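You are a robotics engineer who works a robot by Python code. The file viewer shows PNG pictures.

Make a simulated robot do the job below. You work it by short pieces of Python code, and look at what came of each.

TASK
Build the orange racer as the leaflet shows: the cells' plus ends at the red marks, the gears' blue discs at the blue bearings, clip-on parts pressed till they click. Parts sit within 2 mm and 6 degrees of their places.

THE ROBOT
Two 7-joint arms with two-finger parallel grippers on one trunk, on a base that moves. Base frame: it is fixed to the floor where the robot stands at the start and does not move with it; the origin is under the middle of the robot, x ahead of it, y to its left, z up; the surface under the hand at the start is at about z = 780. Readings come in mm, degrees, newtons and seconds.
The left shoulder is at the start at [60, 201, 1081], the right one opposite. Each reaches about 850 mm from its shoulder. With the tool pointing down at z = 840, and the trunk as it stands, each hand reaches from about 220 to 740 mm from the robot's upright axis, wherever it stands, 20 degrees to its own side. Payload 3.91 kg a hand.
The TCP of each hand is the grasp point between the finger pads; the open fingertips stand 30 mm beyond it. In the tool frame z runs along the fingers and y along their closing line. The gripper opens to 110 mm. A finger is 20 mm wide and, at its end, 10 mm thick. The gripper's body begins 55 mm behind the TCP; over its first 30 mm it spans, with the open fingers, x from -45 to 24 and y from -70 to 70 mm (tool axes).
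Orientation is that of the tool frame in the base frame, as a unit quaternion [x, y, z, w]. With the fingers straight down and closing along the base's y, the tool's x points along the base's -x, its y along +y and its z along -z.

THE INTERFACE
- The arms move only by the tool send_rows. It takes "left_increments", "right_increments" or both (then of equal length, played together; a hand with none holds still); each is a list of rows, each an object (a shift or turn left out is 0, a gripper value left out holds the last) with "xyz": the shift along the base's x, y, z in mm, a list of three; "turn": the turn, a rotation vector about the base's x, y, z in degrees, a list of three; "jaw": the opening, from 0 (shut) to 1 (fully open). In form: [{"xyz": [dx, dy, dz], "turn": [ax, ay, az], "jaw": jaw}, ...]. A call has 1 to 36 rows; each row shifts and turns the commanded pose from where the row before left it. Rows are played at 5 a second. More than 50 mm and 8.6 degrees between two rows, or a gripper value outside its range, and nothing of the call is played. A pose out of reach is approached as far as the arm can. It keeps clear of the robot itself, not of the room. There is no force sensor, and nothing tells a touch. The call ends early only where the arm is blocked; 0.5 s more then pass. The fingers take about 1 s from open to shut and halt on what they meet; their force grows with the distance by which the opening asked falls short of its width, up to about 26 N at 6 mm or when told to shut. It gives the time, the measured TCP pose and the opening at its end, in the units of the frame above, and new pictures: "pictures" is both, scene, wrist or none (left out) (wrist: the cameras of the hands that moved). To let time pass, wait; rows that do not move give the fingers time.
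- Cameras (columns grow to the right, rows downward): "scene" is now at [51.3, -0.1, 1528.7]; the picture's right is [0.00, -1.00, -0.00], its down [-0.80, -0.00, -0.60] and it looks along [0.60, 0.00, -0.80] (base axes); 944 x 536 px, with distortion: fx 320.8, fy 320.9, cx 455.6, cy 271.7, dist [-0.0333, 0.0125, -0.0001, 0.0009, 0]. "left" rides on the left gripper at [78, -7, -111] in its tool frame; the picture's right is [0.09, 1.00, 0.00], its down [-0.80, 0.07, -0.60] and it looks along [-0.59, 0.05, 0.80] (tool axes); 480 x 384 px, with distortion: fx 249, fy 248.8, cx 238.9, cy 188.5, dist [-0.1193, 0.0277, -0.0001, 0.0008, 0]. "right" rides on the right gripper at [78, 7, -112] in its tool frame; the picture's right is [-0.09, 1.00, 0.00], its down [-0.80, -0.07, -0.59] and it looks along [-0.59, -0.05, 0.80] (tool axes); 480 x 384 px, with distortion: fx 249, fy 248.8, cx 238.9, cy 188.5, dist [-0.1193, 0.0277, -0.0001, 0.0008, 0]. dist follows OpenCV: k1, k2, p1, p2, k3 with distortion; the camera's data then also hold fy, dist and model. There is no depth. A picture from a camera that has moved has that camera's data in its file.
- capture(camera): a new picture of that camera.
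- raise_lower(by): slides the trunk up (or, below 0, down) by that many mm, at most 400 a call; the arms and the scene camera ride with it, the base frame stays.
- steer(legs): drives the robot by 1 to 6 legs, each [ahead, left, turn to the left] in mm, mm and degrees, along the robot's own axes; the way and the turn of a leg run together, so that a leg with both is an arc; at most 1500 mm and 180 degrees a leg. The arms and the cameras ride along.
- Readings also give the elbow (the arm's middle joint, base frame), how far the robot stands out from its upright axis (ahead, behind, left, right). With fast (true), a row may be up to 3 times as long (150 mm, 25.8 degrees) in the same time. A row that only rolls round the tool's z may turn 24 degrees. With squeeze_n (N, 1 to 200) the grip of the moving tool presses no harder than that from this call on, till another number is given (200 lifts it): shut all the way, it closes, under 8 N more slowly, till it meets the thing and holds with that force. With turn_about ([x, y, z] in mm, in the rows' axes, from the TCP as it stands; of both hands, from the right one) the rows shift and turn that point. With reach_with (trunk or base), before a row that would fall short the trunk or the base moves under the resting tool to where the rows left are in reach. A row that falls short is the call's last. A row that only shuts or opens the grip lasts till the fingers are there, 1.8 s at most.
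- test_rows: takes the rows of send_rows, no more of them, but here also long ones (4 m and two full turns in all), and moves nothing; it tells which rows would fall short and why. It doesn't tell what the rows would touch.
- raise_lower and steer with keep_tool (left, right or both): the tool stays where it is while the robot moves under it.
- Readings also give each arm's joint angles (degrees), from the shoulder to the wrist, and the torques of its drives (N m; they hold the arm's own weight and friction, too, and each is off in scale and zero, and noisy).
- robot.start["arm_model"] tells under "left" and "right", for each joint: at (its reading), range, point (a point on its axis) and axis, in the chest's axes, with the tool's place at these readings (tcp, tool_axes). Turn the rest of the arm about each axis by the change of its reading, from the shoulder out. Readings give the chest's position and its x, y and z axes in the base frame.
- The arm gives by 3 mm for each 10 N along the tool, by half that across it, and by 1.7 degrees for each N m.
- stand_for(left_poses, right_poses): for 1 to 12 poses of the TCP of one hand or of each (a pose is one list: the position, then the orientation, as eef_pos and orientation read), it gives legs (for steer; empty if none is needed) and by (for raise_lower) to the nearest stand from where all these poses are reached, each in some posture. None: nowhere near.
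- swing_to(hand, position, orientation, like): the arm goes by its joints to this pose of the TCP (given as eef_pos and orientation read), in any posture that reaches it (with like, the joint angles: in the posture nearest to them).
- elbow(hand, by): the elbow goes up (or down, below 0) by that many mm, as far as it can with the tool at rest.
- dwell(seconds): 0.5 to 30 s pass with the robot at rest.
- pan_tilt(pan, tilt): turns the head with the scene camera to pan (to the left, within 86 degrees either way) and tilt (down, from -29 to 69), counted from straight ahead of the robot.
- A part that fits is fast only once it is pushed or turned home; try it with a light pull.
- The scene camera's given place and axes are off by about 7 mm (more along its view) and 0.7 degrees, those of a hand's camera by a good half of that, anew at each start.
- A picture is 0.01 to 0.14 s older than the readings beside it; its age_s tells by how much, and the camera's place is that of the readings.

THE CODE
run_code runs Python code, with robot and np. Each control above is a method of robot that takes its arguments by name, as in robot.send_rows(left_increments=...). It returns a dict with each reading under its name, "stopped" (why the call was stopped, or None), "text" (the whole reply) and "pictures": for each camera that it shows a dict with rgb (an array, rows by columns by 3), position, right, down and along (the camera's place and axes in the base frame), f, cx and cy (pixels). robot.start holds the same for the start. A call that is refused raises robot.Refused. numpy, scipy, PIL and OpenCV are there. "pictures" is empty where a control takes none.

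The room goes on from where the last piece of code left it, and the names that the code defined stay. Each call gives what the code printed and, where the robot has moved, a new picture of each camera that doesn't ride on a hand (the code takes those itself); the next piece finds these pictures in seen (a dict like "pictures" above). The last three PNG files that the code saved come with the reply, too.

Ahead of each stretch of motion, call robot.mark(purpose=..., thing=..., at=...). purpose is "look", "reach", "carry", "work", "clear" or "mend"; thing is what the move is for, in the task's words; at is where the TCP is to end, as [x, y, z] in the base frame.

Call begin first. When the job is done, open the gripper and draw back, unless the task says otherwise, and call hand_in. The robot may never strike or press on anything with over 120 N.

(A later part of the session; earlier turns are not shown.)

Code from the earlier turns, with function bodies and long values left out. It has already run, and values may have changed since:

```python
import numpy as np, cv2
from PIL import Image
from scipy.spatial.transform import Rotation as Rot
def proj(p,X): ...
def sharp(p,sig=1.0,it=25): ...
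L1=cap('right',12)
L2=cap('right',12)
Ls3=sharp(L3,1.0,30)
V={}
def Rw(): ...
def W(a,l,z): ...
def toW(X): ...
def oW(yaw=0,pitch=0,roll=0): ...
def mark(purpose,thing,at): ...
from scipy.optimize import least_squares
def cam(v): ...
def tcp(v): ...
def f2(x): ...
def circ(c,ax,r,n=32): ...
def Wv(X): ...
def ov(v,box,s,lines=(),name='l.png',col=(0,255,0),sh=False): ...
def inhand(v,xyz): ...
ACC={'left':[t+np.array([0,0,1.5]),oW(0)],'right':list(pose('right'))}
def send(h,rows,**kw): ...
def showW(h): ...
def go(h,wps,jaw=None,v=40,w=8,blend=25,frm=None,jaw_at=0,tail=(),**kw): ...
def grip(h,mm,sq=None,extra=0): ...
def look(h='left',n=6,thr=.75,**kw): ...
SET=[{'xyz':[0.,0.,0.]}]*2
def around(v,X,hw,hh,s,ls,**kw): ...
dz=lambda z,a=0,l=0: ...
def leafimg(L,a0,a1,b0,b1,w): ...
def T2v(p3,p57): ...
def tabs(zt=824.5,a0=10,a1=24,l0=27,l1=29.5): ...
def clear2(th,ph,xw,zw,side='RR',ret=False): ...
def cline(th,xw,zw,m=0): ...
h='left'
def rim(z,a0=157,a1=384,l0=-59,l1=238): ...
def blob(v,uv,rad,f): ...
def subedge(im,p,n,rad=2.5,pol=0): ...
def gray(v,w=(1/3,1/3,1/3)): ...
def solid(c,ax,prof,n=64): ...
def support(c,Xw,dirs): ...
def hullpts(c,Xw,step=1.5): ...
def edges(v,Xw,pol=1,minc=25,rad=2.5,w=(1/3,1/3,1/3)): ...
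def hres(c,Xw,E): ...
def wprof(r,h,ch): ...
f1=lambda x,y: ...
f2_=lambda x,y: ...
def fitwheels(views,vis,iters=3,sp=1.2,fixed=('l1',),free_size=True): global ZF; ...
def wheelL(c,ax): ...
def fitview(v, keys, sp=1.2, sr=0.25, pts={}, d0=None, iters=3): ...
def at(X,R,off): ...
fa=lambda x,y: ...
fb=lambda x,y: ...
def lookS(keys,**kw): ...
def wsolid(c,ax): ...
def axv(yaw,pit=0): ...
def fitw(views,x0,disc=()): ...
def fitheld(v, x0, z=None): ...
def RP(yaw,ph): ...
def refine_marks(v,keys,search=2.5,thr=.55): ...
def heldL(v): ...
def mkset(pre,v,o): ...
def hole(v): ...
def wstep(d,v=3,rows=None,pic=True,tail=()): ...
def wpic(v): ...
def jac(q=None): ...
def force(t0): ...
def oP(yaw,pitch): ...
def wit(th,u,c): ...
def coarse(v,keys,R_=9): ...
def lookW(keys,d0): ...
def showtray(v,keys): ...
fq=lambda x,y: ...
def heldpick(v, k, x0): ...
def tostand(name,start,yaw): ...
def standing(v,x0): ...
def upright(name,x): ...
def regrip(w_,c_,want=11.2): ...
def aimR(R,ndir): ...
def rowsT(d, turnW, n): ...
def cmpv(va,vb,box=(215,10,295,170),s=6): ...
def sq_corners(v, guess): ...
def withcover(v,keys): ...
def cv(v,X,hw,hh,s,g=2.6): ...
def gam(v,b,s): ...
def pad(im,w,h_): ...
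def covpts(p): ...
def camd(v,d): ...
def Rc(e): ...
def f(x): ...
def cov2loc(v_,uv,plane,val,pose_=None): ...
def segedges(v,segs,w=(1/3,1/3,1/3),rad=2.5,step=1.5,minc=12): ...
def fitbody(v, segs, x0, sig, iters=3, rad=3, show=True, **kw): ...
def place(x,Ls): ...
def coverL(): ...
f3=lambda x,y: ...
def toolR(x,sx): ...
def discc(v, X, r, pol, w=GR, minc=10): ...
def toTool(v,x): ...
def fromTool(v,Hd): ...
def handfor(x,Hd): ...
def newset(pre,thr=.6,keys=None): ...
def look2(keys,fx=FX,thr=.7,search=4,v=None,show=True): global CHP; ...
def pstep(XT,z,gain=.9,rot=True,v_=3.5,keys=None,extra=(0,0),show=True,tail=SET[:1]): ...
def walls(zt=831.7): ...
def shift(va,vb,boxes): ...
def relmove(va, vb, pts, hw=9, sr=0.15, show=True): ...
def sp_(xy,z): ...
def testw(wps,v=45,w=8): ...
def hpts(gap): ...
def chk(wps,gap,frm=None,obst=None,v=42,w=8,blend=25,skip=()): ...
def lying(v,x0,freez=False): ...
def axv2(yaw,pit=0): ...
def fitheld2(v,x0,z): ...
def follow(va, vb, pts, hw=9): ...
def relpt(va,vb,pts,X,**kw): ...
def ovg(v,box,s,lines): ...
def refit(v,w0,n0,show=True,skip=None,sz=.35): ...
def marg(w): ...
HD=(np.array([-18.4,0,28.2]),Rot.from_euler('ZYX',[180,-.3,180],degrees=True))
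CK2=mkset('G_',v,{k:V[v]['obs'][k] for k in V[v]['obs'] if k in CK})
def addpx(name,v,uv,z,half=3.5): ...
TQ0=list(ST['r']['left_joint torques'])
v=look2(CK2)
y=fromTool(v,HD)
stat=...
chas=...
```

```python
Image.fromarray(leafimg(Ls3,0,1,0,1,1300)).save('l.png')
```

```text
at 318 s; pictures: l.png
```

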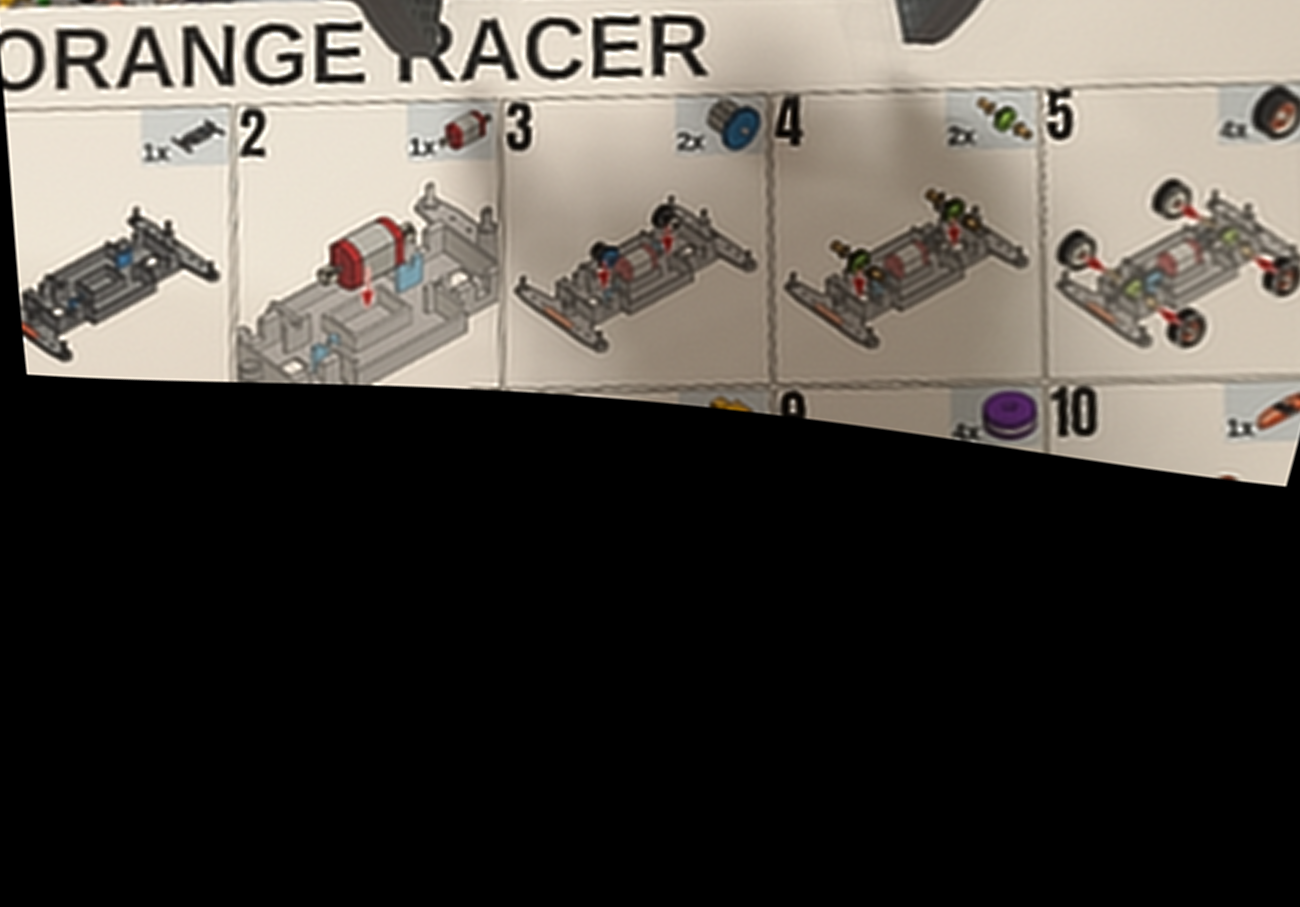

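```python
A1=leafimg(sharp(L1,1.0,20),0,1,.38,1,1400); A2=leafimg(sharp(L2,1.0,20),0,1,.38,1,1400)
Image.fromarray(np.vstack([A1,A2])).save('l.png')
```

```text
at 318 s; pictures: l.png
```

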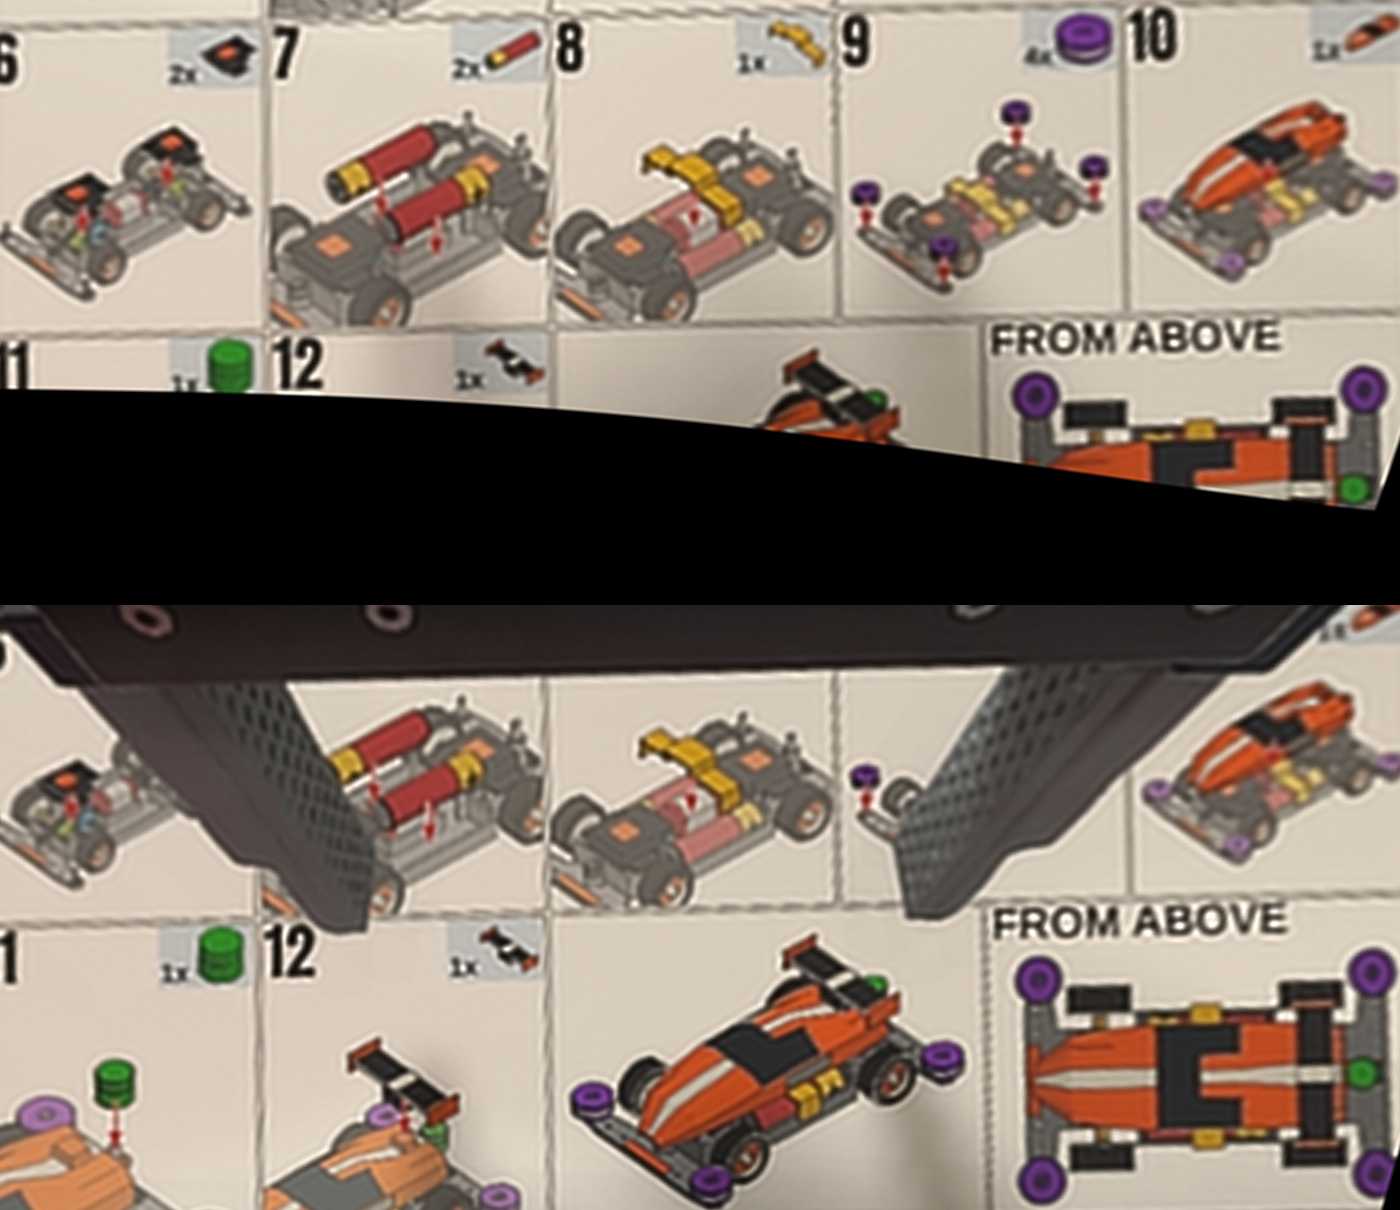

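```python
def cellS(c,yaw,r=7.1,L=49.0,pit=0): return solid(c,axv2(yaw,pit),[(-L/2,r),(L/2,r)],48)
def cellL(c,yaw,r=7.1,L=49.,pit=0):
    ax=axv2(yaw,pit);c=np.array(c,float); return [circ(c+ax*s,ax,r) for s in(-L/2,L/2-11.5,L/2)]+[np.array([c-ax*L/2,c+ax*(L/2+1.2)])]
CA=np.array([-64.,119,790]);CB=np.array([-64.,151,790])
ims=[around(k,(CA+CB)/2,55,55,6,cellL(CA,0)+cellL(CB,0)) for k in('l173','l107','l198','l123')]
Image.fromarray(np.vstack([np.hstack(ims[:2]),np.hstack(ims[2:])])).save('l.png')
```

```text
at 318 s; pictures: l.png
```

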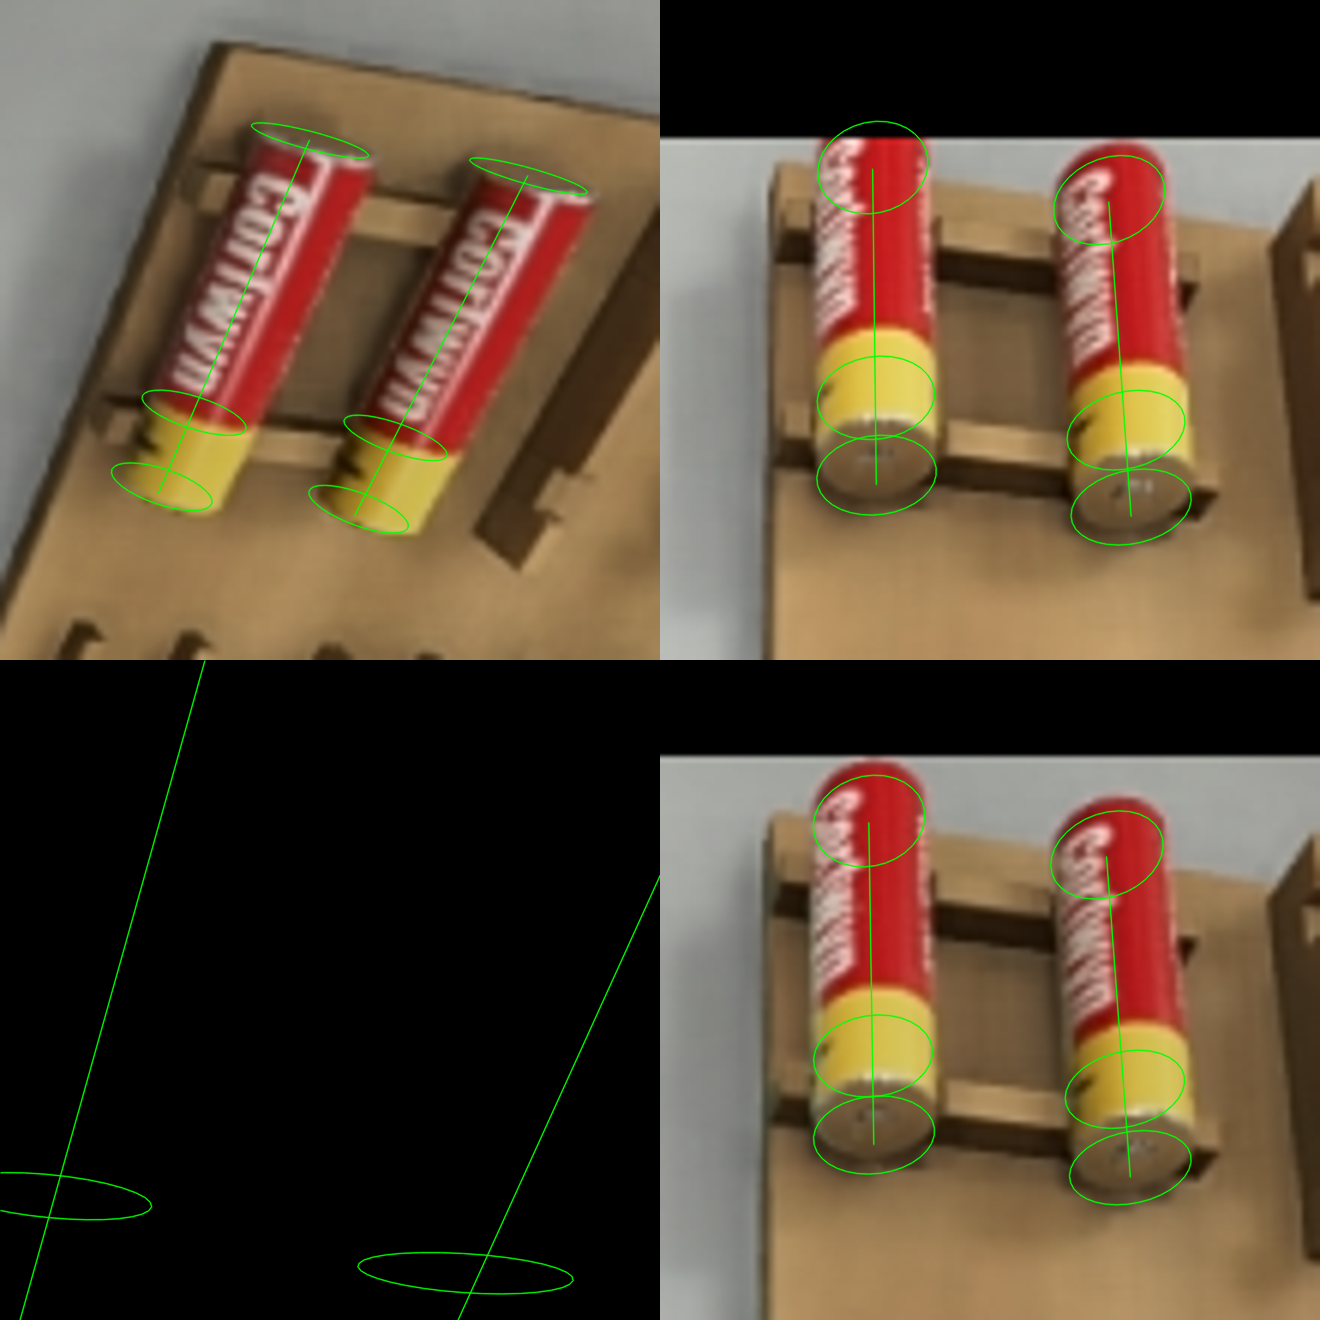

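```python
RG=(.7,-.7,0)
def fitcell(views,x0,sig=(3,3,3,3,.3),Lr=(-24.5,12.5),minc=18,side=False,show=True):
    x0=np.array(x0,float);x=x0.copy()
    S=lambda x:solid(x[:3],axv2(x[3]),[(Lr[0],x[4]),(Lr[1],x[4])],64)
    for it in range(4):
        E={}
        for k in views:
            p,n=edges(k,S(x),pol=-1,minc=minc,rad=3 if it<2 else 2,w=RG); c=cam(k)
            e0,e1=proj(c,Wv([x[:3]+axv2(x[3])*s for s in Lr])); u=(e1-e0)/np.linalg.norm(e1-e0)
            kk=((n@u)<.35)&(p[:,1]>2)&(p[:,0]<477)&(p[:,0]>2)
            if side: kk&=np.abs(n@u)<.35
            E[k]=(p[kk],n[kk])
        s=least_squares(lambda x:np.concatenate([hres(cam(k),S(x),E[k]) for k in views]+[(x-x0)/sig*.3]),x,loss='soft_l1',f_scale=.3);x=s.x
    if show: print('cell',f2(x),'rms',round(float(np.sqrt(np.mean(s.fun**2))),2),[len(E[k][0]) for k in views])
    return x
vs_=['l173','l123','l195','l196','l212','l217','l102']
xa=fitcell(vs_,[-64.5,119.3,792,0,7.1]); xb=fitcell(vs_,[-64.5,151.3,792,0,7.1])
ims=[around(k,(CA+CB)/2,55,55,6,cellL(xa[:3],xa[3],xa[4])+cellL(xb[:3],xb[3],xb[4])) for k in('l173','l195','l102','l123')]
Image.fromarray(np.vstack([np.hstack(ims[:2]),np.hstack(ims[2:])])).save('l.png')
```

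```text
cell [-61.90 117.92 794.26 0.40 6.50] rms 0.38 [50, 41, 35, 24, 43, 47, 45]
cell [-62.34 149.96 794.03 0.94 6.36] rms 0.39 [50, 44, 43, 31, 23, 7, 53]
at 318 s; pictures: l.png
```

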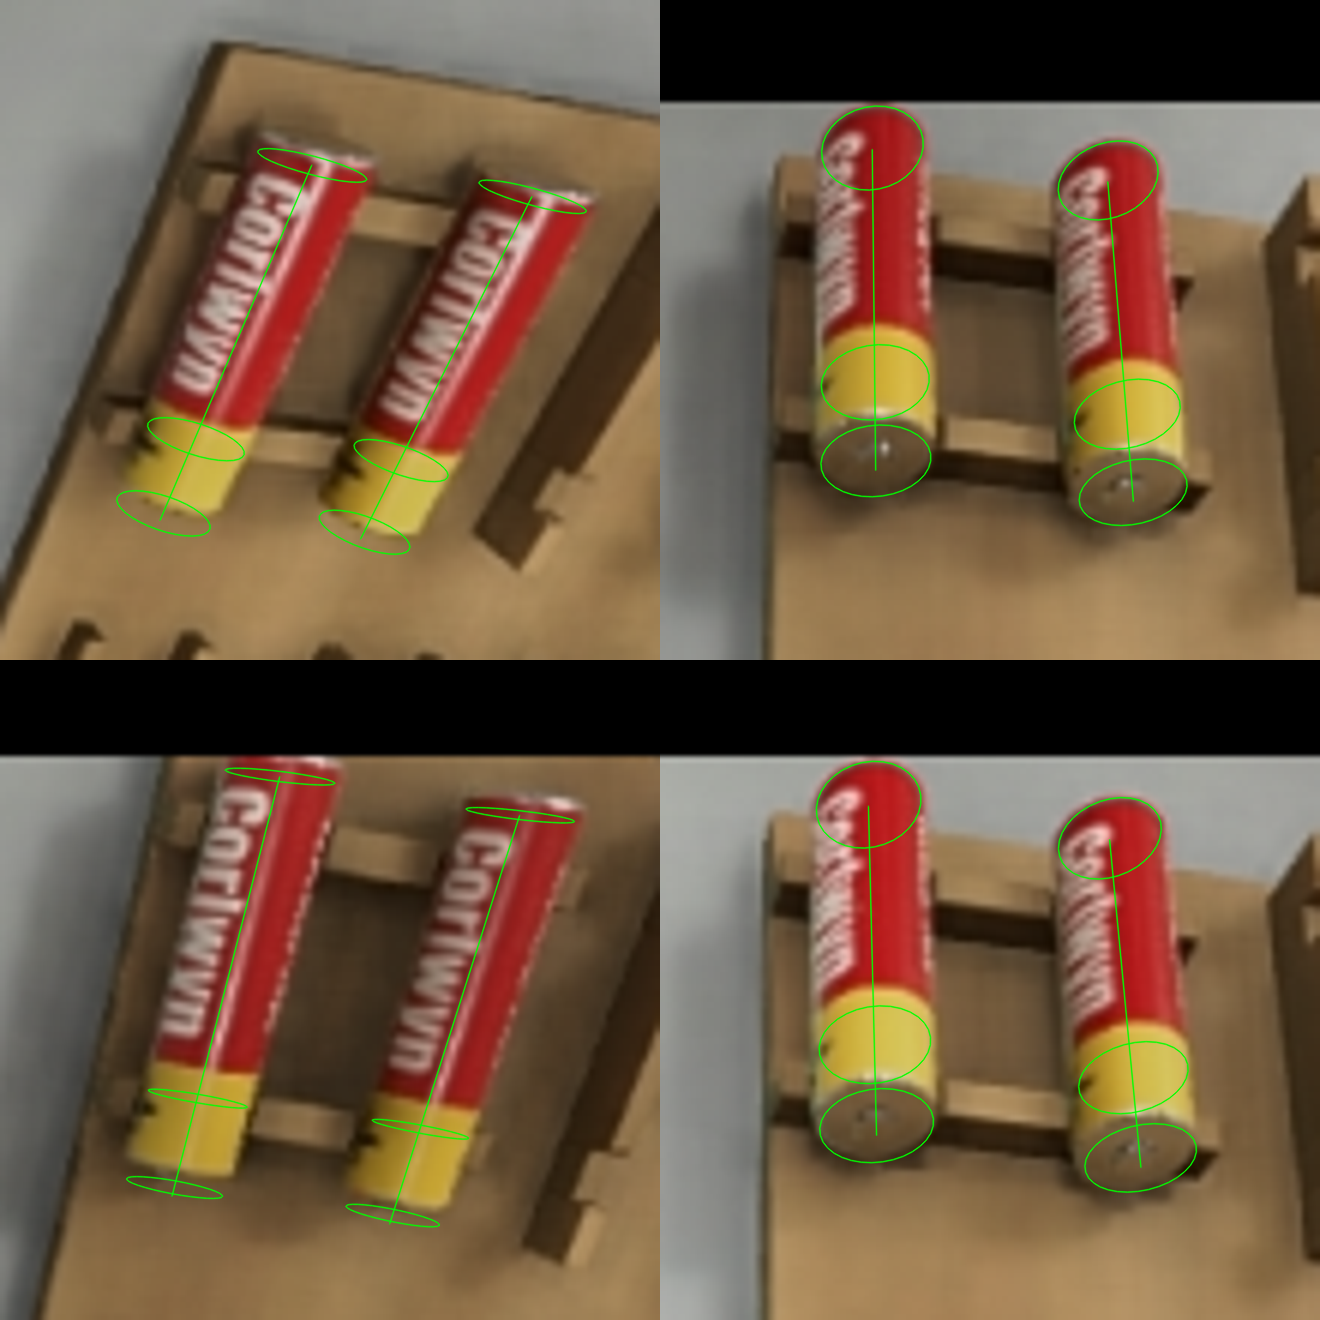

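```python
GW=(0,1.,0)
def fityel(views,x0,sig=(3,3,3,.5,.3,1),show=True,minc=16):
    # x: plus-end centre (a,l,z), yaw, r, length of the yellow band
    x0=np.array(x0,float);x=x0.copy()
    S=lambda x:solid(x[:3],axv2(x[3]),[(-x[5],x[4]),(0,x[4])],64)
    for it in range(4):
        E={}
        for k in views:
            p,n=edges(k,S(x),pol=-1,minc=minc,rad=3 if it<2 else 2,w=GW); c=cam(k)
            e0,e1=proj(c,Wv([x[:3]-axv2(x[3])*10,x[:3]])); u=(e1-e0)/np.linalg.norm(e1-e0)
            kk=np.ones(len(p),bool)
            if (toW(c['position'])-x[:3])@axv2(x[3])>0: kk=(n@u)<.3
            E[k]=(p[kk],n[kk])
        s=least_squares(lambda x:np.concatenate([hres(cam(k),S(x),E[k]) for k in views]+[(x-x0)/sig*.3]),x,loss='soft_l1',f_scale=.3);x=s.x
    if show: print('yellow',f2(x),'rms',round(float(np.sqrt(np.mean(s.fun**2))),2),[len(E[k][0]) for k in views])
    return x
ya=fityel(vs_,[-39.7,118.7,792.5,0,7.1,12.5]); yb=fityel(vs_,[-39.7,150.8,792.5,0,7.1,12.5])
def oR(yaw,lean): return Rw()*Rot.from_rotvec([-lean,0,0],degrees=True)*Rw().inv()*oW(yaw)   # lean>0: the hand leans toward +l
print(Rw().inv().apply(oR(0,30).apply([0,0,1])))
for sg in(1,-1):
    print(sg,testw([(W(-64,150,840),oW(0)),(W(-50,120,900),oW(60*sg)),(W(-20,70,900),oR(120*sg,15)),(W(0,34,860),oR(180*sg,30)),(W(100,100,920),oW(170*sg)),(W(259,202,820),oW(200 if sg>0 else -160)),(W(100,100,920),oW(150*sg)),(W(0,0,870),oW(90*sg))])[:400])
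print(testw([(W(-64,119,830),oW(0)),(W(-30,50,900),oW(0)),(W(0,-34,860),oR(0,-30))])[:300])
```

```text
yellow [-39.92 118.25 793.94 0.59 6.68 12.02] rms 0.72 [38, 36, 36, 38, 50, 54, 45]
yellow [-39.98 150.09 795.21 2.11 5.89 11.68] rms 0.7 [38, 32, 33, 32, 49, 51, 42]
[-0.  -0.5 -0.9]
1 every row is in reach
-1 every row is in reach
every row is in reach
at 318 s; pictures: scene
```

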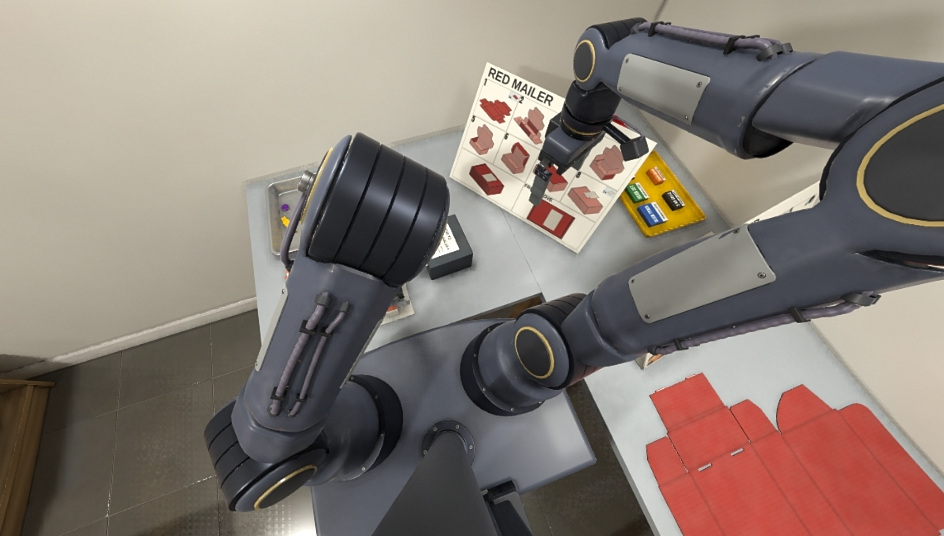

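```python
CA=np.array([-64.0,118.6,793]); Rv=oW(0); HC=np.array([-.7,0,28.8]); G=at(CA,Rv,HC); e_=Rw().apply([1.5,1.8,1])
mark('clear','rear gear cover',ACC[h][0]+[0,0,25])
send(h,[dz(-1.6),{'jaw':27.5/110.}]); showW(h)
v=look2(CK2); vrel=v
mark('reach','first cell',G)
p0,R0=ACC[h]
go(h,[(p0+[0,0,26],R0),(W(-25,75,892),Rv),(G-e_+[0,0,34],Rv),(G-e_+[0,0,15],Rv)],jaw=21,jaw_at=3,v=34,blend=14,tail=SET)
v=look(h,search=5,sp=2,sr=.25,near=999)
ov(v,(0,0,480,240),3,cellL(CA,0),'l.png'); Image.fromarray(ov(vrel,(130,0,350,235),4,[],None)).save('m.png')
```

```text
left W [ 21.    1.1 868.8] ypr [0.5 0.1 0.2] err [1.8 2.7 0.9] gap 27.0 q [-68.5, 64.1, -53.9, 116.8, 52.0, 38.8, -14.8] tq [-2.71, -8.44, -1.89, -3.39, 0.0, -0.14, 0.01] t 318.8
l218 n 12 1 bad [] d [-0.95 -0.00 -0.34 -0.15 -0.07 0.09] chassis [-0.07 0.11 0.24] err [0.92 2.35 0.54] sdz 0.26
left W [-64.1 119.8 834.9] ypr [0.1 0.3 0.3] err [ 2.1  3.  -0.9] gap 21.2 q [-39.9, 47.4, -35.4, 140.2, 62.9, 6.1, -49.1] tq [-2.84, -6.8, -0.22, 0.38, 0.06, -0.21, 0.0] t 321.1
l219 tip [-64.19 118.97 804.33] ypr [0.22 0.52 0.34] sd [0.07 0.14 0.08] d [-0.60 -0.97 -0.57 0.21 -0.11 0.16] n 11 bad ['bfR', 'plfL', 'stR', 'wR2'] rms [0.22]
at 321 s; pictures: scene, l.png, m.png
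```

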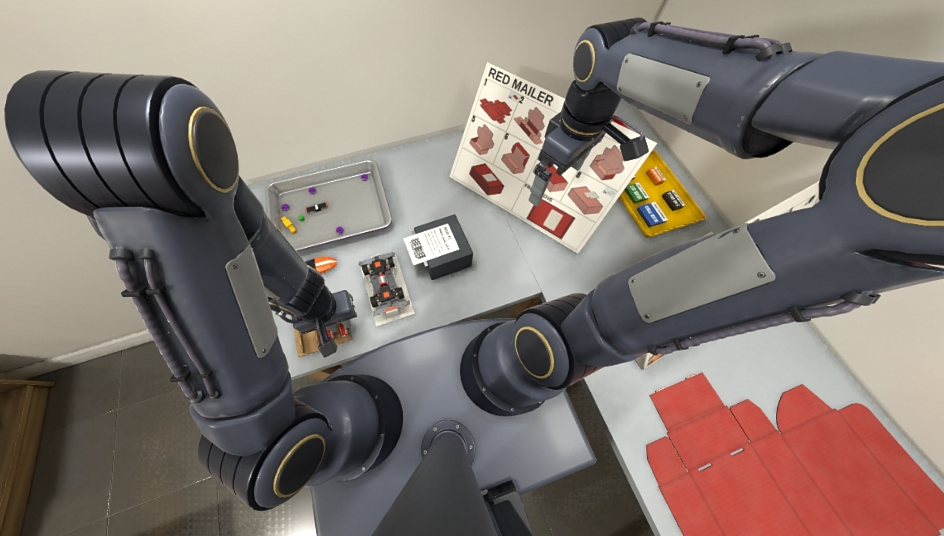

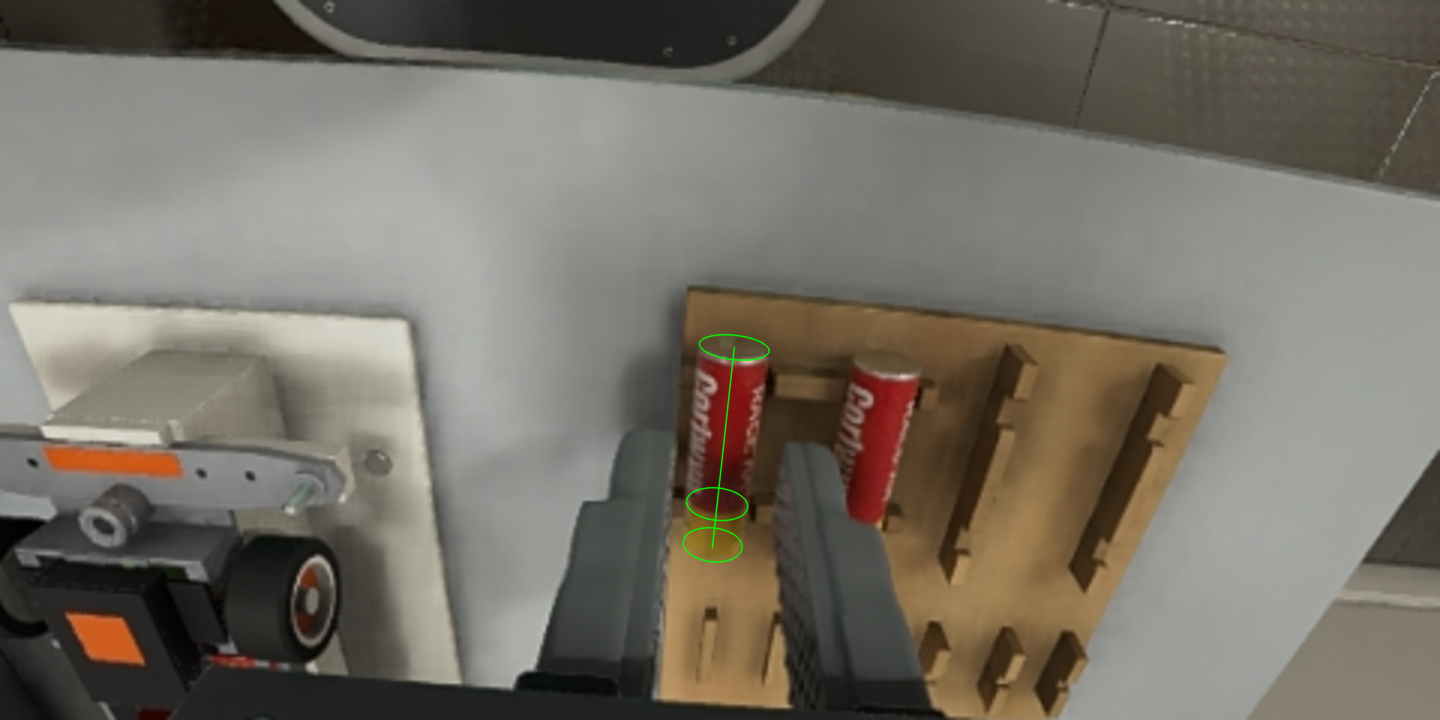

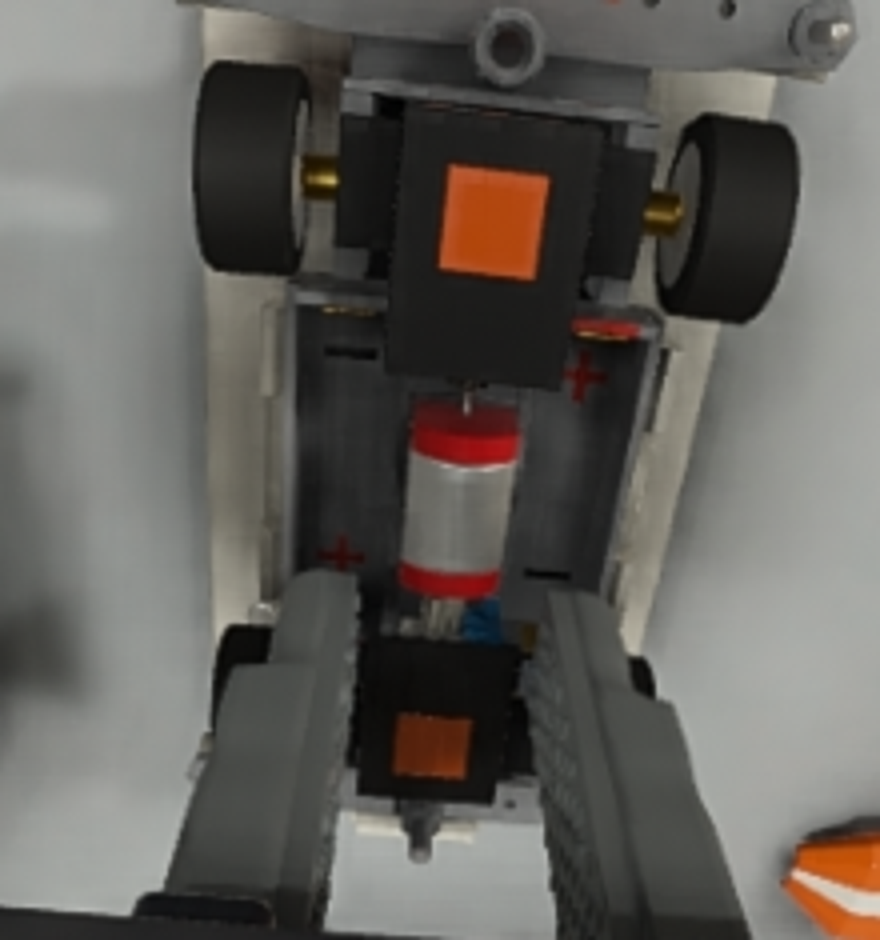

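```python
def arcfit(views,x0,r=7.1,pol=1,w=GW,span=55,minc=14,sig=(3,.5,3)):
    # upper arc of the ring between red and yellow; x = ring centre
    x0=np.array(x0,float);x=x0.copy()
    for it in range(3):
        E={}
        for k in views:
            c=cam(k); dd=toW(c['position'])-x; t0=np.arctan2(dd[1],dd[2]); th=t0+np.radians(np.linspace(-span,span,15))
            R3=np.c_[0*th,r*np.sin(th),r*np.cos(th)]; p=proj(c,Wv(x+R3)); T=np.gradient(p,axis=0); T/=np.linalg.norm(T,axis=1)[:,None]; N=np.c_[T[:,1],-T[:,0]]
            u=proj(c,Wv(x+R3+[1,0,0]))-p; N*=np.sign((N*u).sum(1))[:,None]; im=gray(k,w)
            for r_ in(3,1.75):
                off,cc=subedge(im,p,N,r_,pol); p=p+np.clip(off,-r_,r_)[:,None]*N
            kk=cc*pol>minc; E[k]=(R3[kk],p[kk],N[kk])
        s=least_squares(lambda x:np.concatenate([((proj(cam(k),Wv(x+E[k][0]))-E[k][1])*E[k][2]).sum(1) for k in views if len(E[k][0])]+[(x-x0)/sig*.3]),x,loss='soft_l1',f_scale=.3);x=s.x
    print('ring',f2(x),'rms',round(float(np.sqrt(np.mean(s.fun**2))),2),[len(E[k][0]) for k in views]); return x
ra=arcfit(['l219','l195','l196','l123','l102','l217','l173'],[-51.7,118.6,793]); rb=arcfit(['l219','l195','l196','l123','l102','l217','l173'],[-51.7,150.8,793])
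Image.fromarray(np.hstack([ovg('l219',(215,100,275,200),11,L) for L in([],cellL(ra-[12.5,0,0],0,L=49)[:1]+[circ(ra,(1,0,0),7.1),circ(ra+[12,0,0],(1,0,0),7.1)])])).save('l.png')
```

```text
ring [-52.64 118.59 792.64] rms 0.58 [15, 15, 15, 15, 15, 15, 14]
ring [-52.95 150.65 792.30] rms 0.87 [10, 15, 15, 15, 15, 14, 15]
at 321 s; pictures: l.png
```

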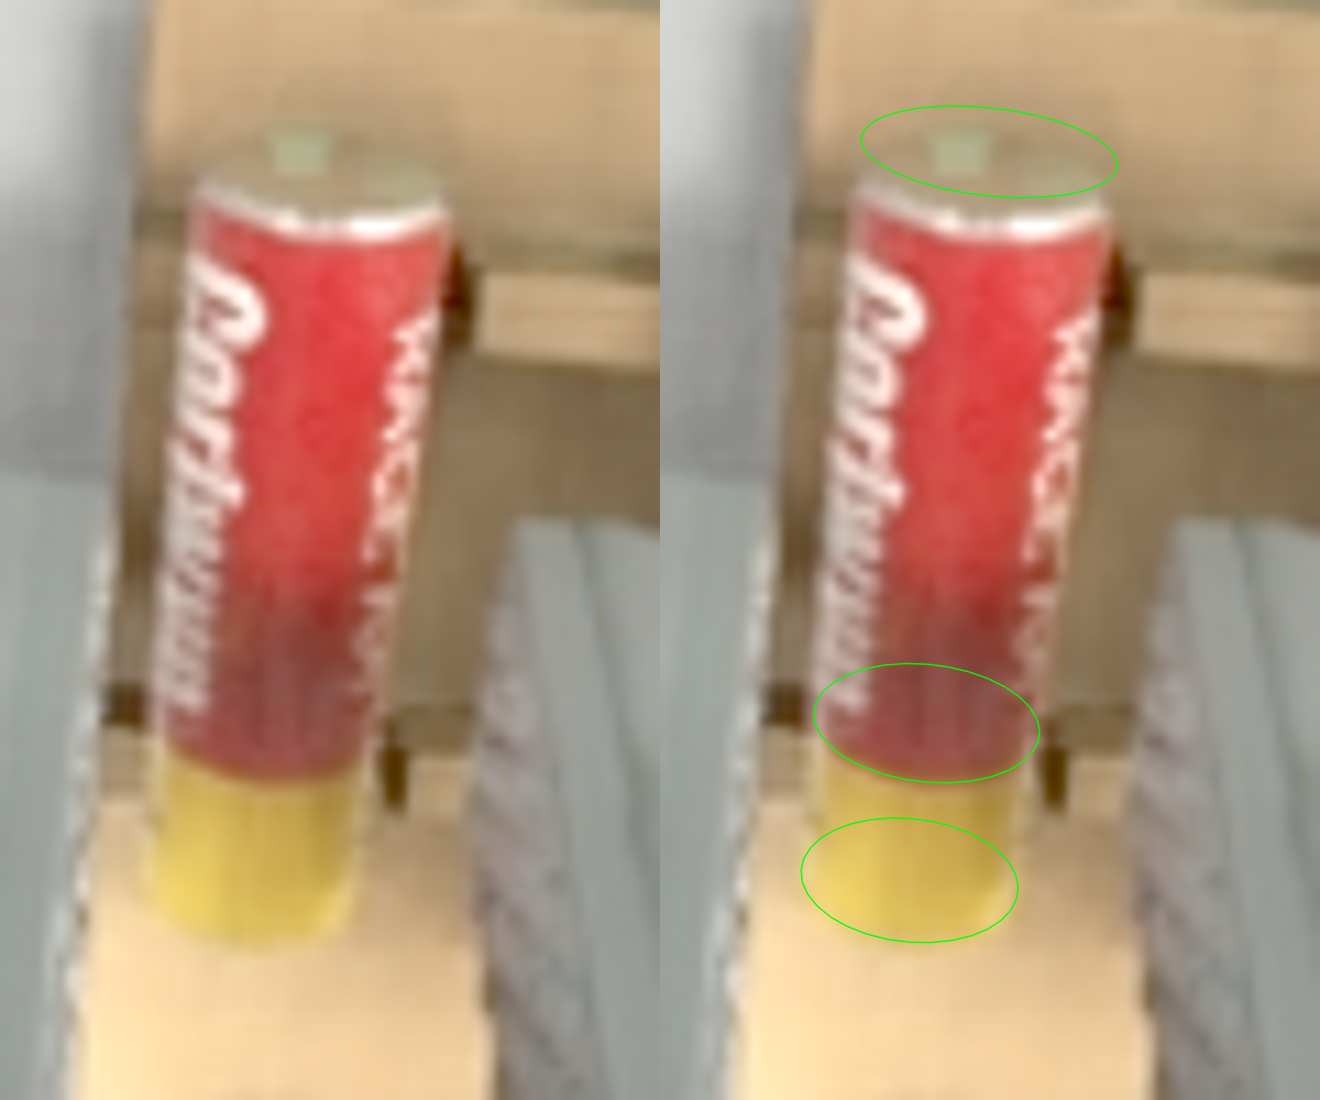

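```python
CA=np.array([-63.7,118.5,792.6]); t,R_=tcp(v); d=at(CA,R_,HC)-t; print(f2(Rw().inv().apply(d)))
send(h,[{'xyz':[float(a) for a in d*k_]} for k_ in(.4,.4,.2)]+SET[:1])
v=look(h,search=4,sp=2,sr=.25,near=999); t,R_=tcp(v); w=R_.inv().apply(W(*CA)-t); print(f2(w),V[v]['err'])
if abs(w[1])<1.2 and 27.8<w[2]<29.4:
    grip(h,0); v=look(h,search=3,sp=2,sr=.25,near=999); t,R_=tcp(v); rr=arcfit([v],[-52.6,inhand(v,HC)[1],792.6],sig=(3,.1,.01)); w=R_.inv().apply(W(*rr)-t); print('ring in tool',f2(w))
Image.fromarray(np.hstack([ovg(v,(210,105,275,205),11,L) for L in([],[circ(ra+[s_,0,0],(1,0,0),7.1) for s_ in(-36,0,12.4)])])).save('l.png')
```

```text
[-0.20 -0.46 -12.93]
l220 tip [-65.31 118.38 793.90] ypr [0.19 0.43 0.19] sd [0.09 0.15 0.10] d [-0.35 -0.45 -0.10 0.29 0.04 -0.00] n 8 bad ['plfL', 'stL', 'bfL', 'wLn'] rms [0.29]
[-1.60 0.10 31.31] [ 1.   1.8  1.   0.4 -0.2  0.2]
at 322 s; pictures: scene, l.png
```

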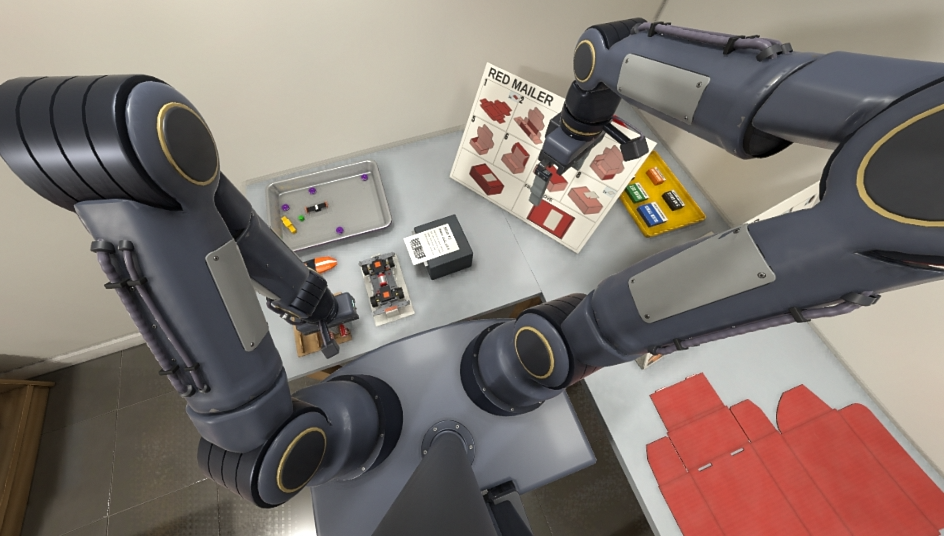

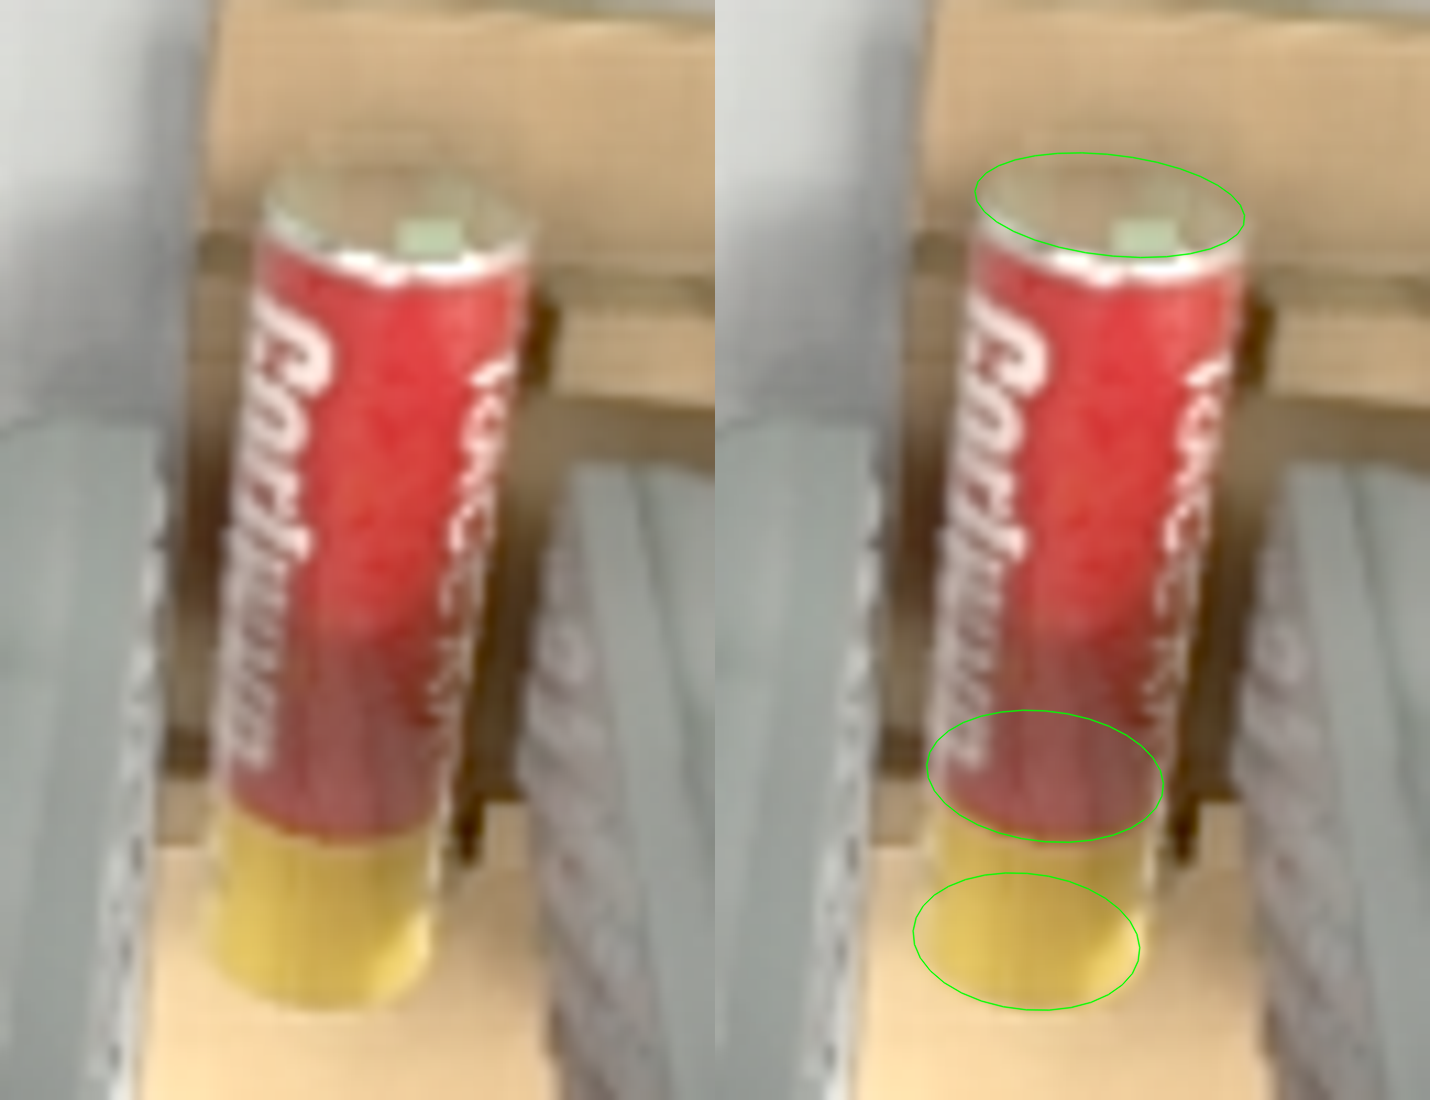

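```python
send(h,[dz(-2.6,0.5)]+SET[:1])
v=look(h,search=4,sp=2,sr=.25,near=999); t,R_=tcp(v); w=R_.inv().apply(W(*CA)-t); print(f2(w),V[v]['err'])
if abs(w[1])<1.5 and 27.5<w[2]<29.5:
    grip(h,0); v=look(h,search=3,sp=2,sr=.25,near=999); t,R_=tcp(v); rr=arcfit([v],[-52.6,inhand(v,HC)[1],792.6],sig=(3,.1,.01)); w=R_.inv().apply(W(*rr)-t); print('ring in tool',f2(w))
Image.fromarray(np.hstack([ovg(v,(210,105,275,205),11,L) for L in([],[circ(ra+[s_,0,0],(1,0,0),7.1) for s_ in(-36,0,12.4)])])).save('l.png')
```

```text
l221 tip [-64.79 119.09 791.03] ypr [0.35 0.58 0.25] sd [0.09 0.14 0.10] d [0.12 -1.52 0.72 0.41 -0.06 0.16] n 9 bad ['plfL', 'stL', 'bfL'] rms [0.32]
[-1.09 -0.58 28.43] [ 1.   2.4  0.8  0.6 -0.2  0.3]
left W [-65.6 119.9 820.1] ypr [0.1 0.4 0.3] err [ 0.3  3.6 -0.2] gap 12.8 q [-31.4, 47.8, -26.8, 139.7, 63.5, -0.5, -50.9] tq [-3.18, -6.92, 0.02, 0.73, 0.02, -0.19, 0.06] t 323.5
l222 tip [-64.78 118.81 790.73] ypr [0.31 0.70 0.22] sd [0.10 0.16 0.11] d [0.23 -1.65 0.63 0.31 -0.04 0.25] n 6 bad ['bfR', 'plfL', 'bfL', 'wLn'] rms [0.15]
ring [-52.11 118.82 792.60] rms 0.19 [15]
ring in tool [-12.67 -0.03 28.18]
at 324 s; pictures: scene, l.png
```

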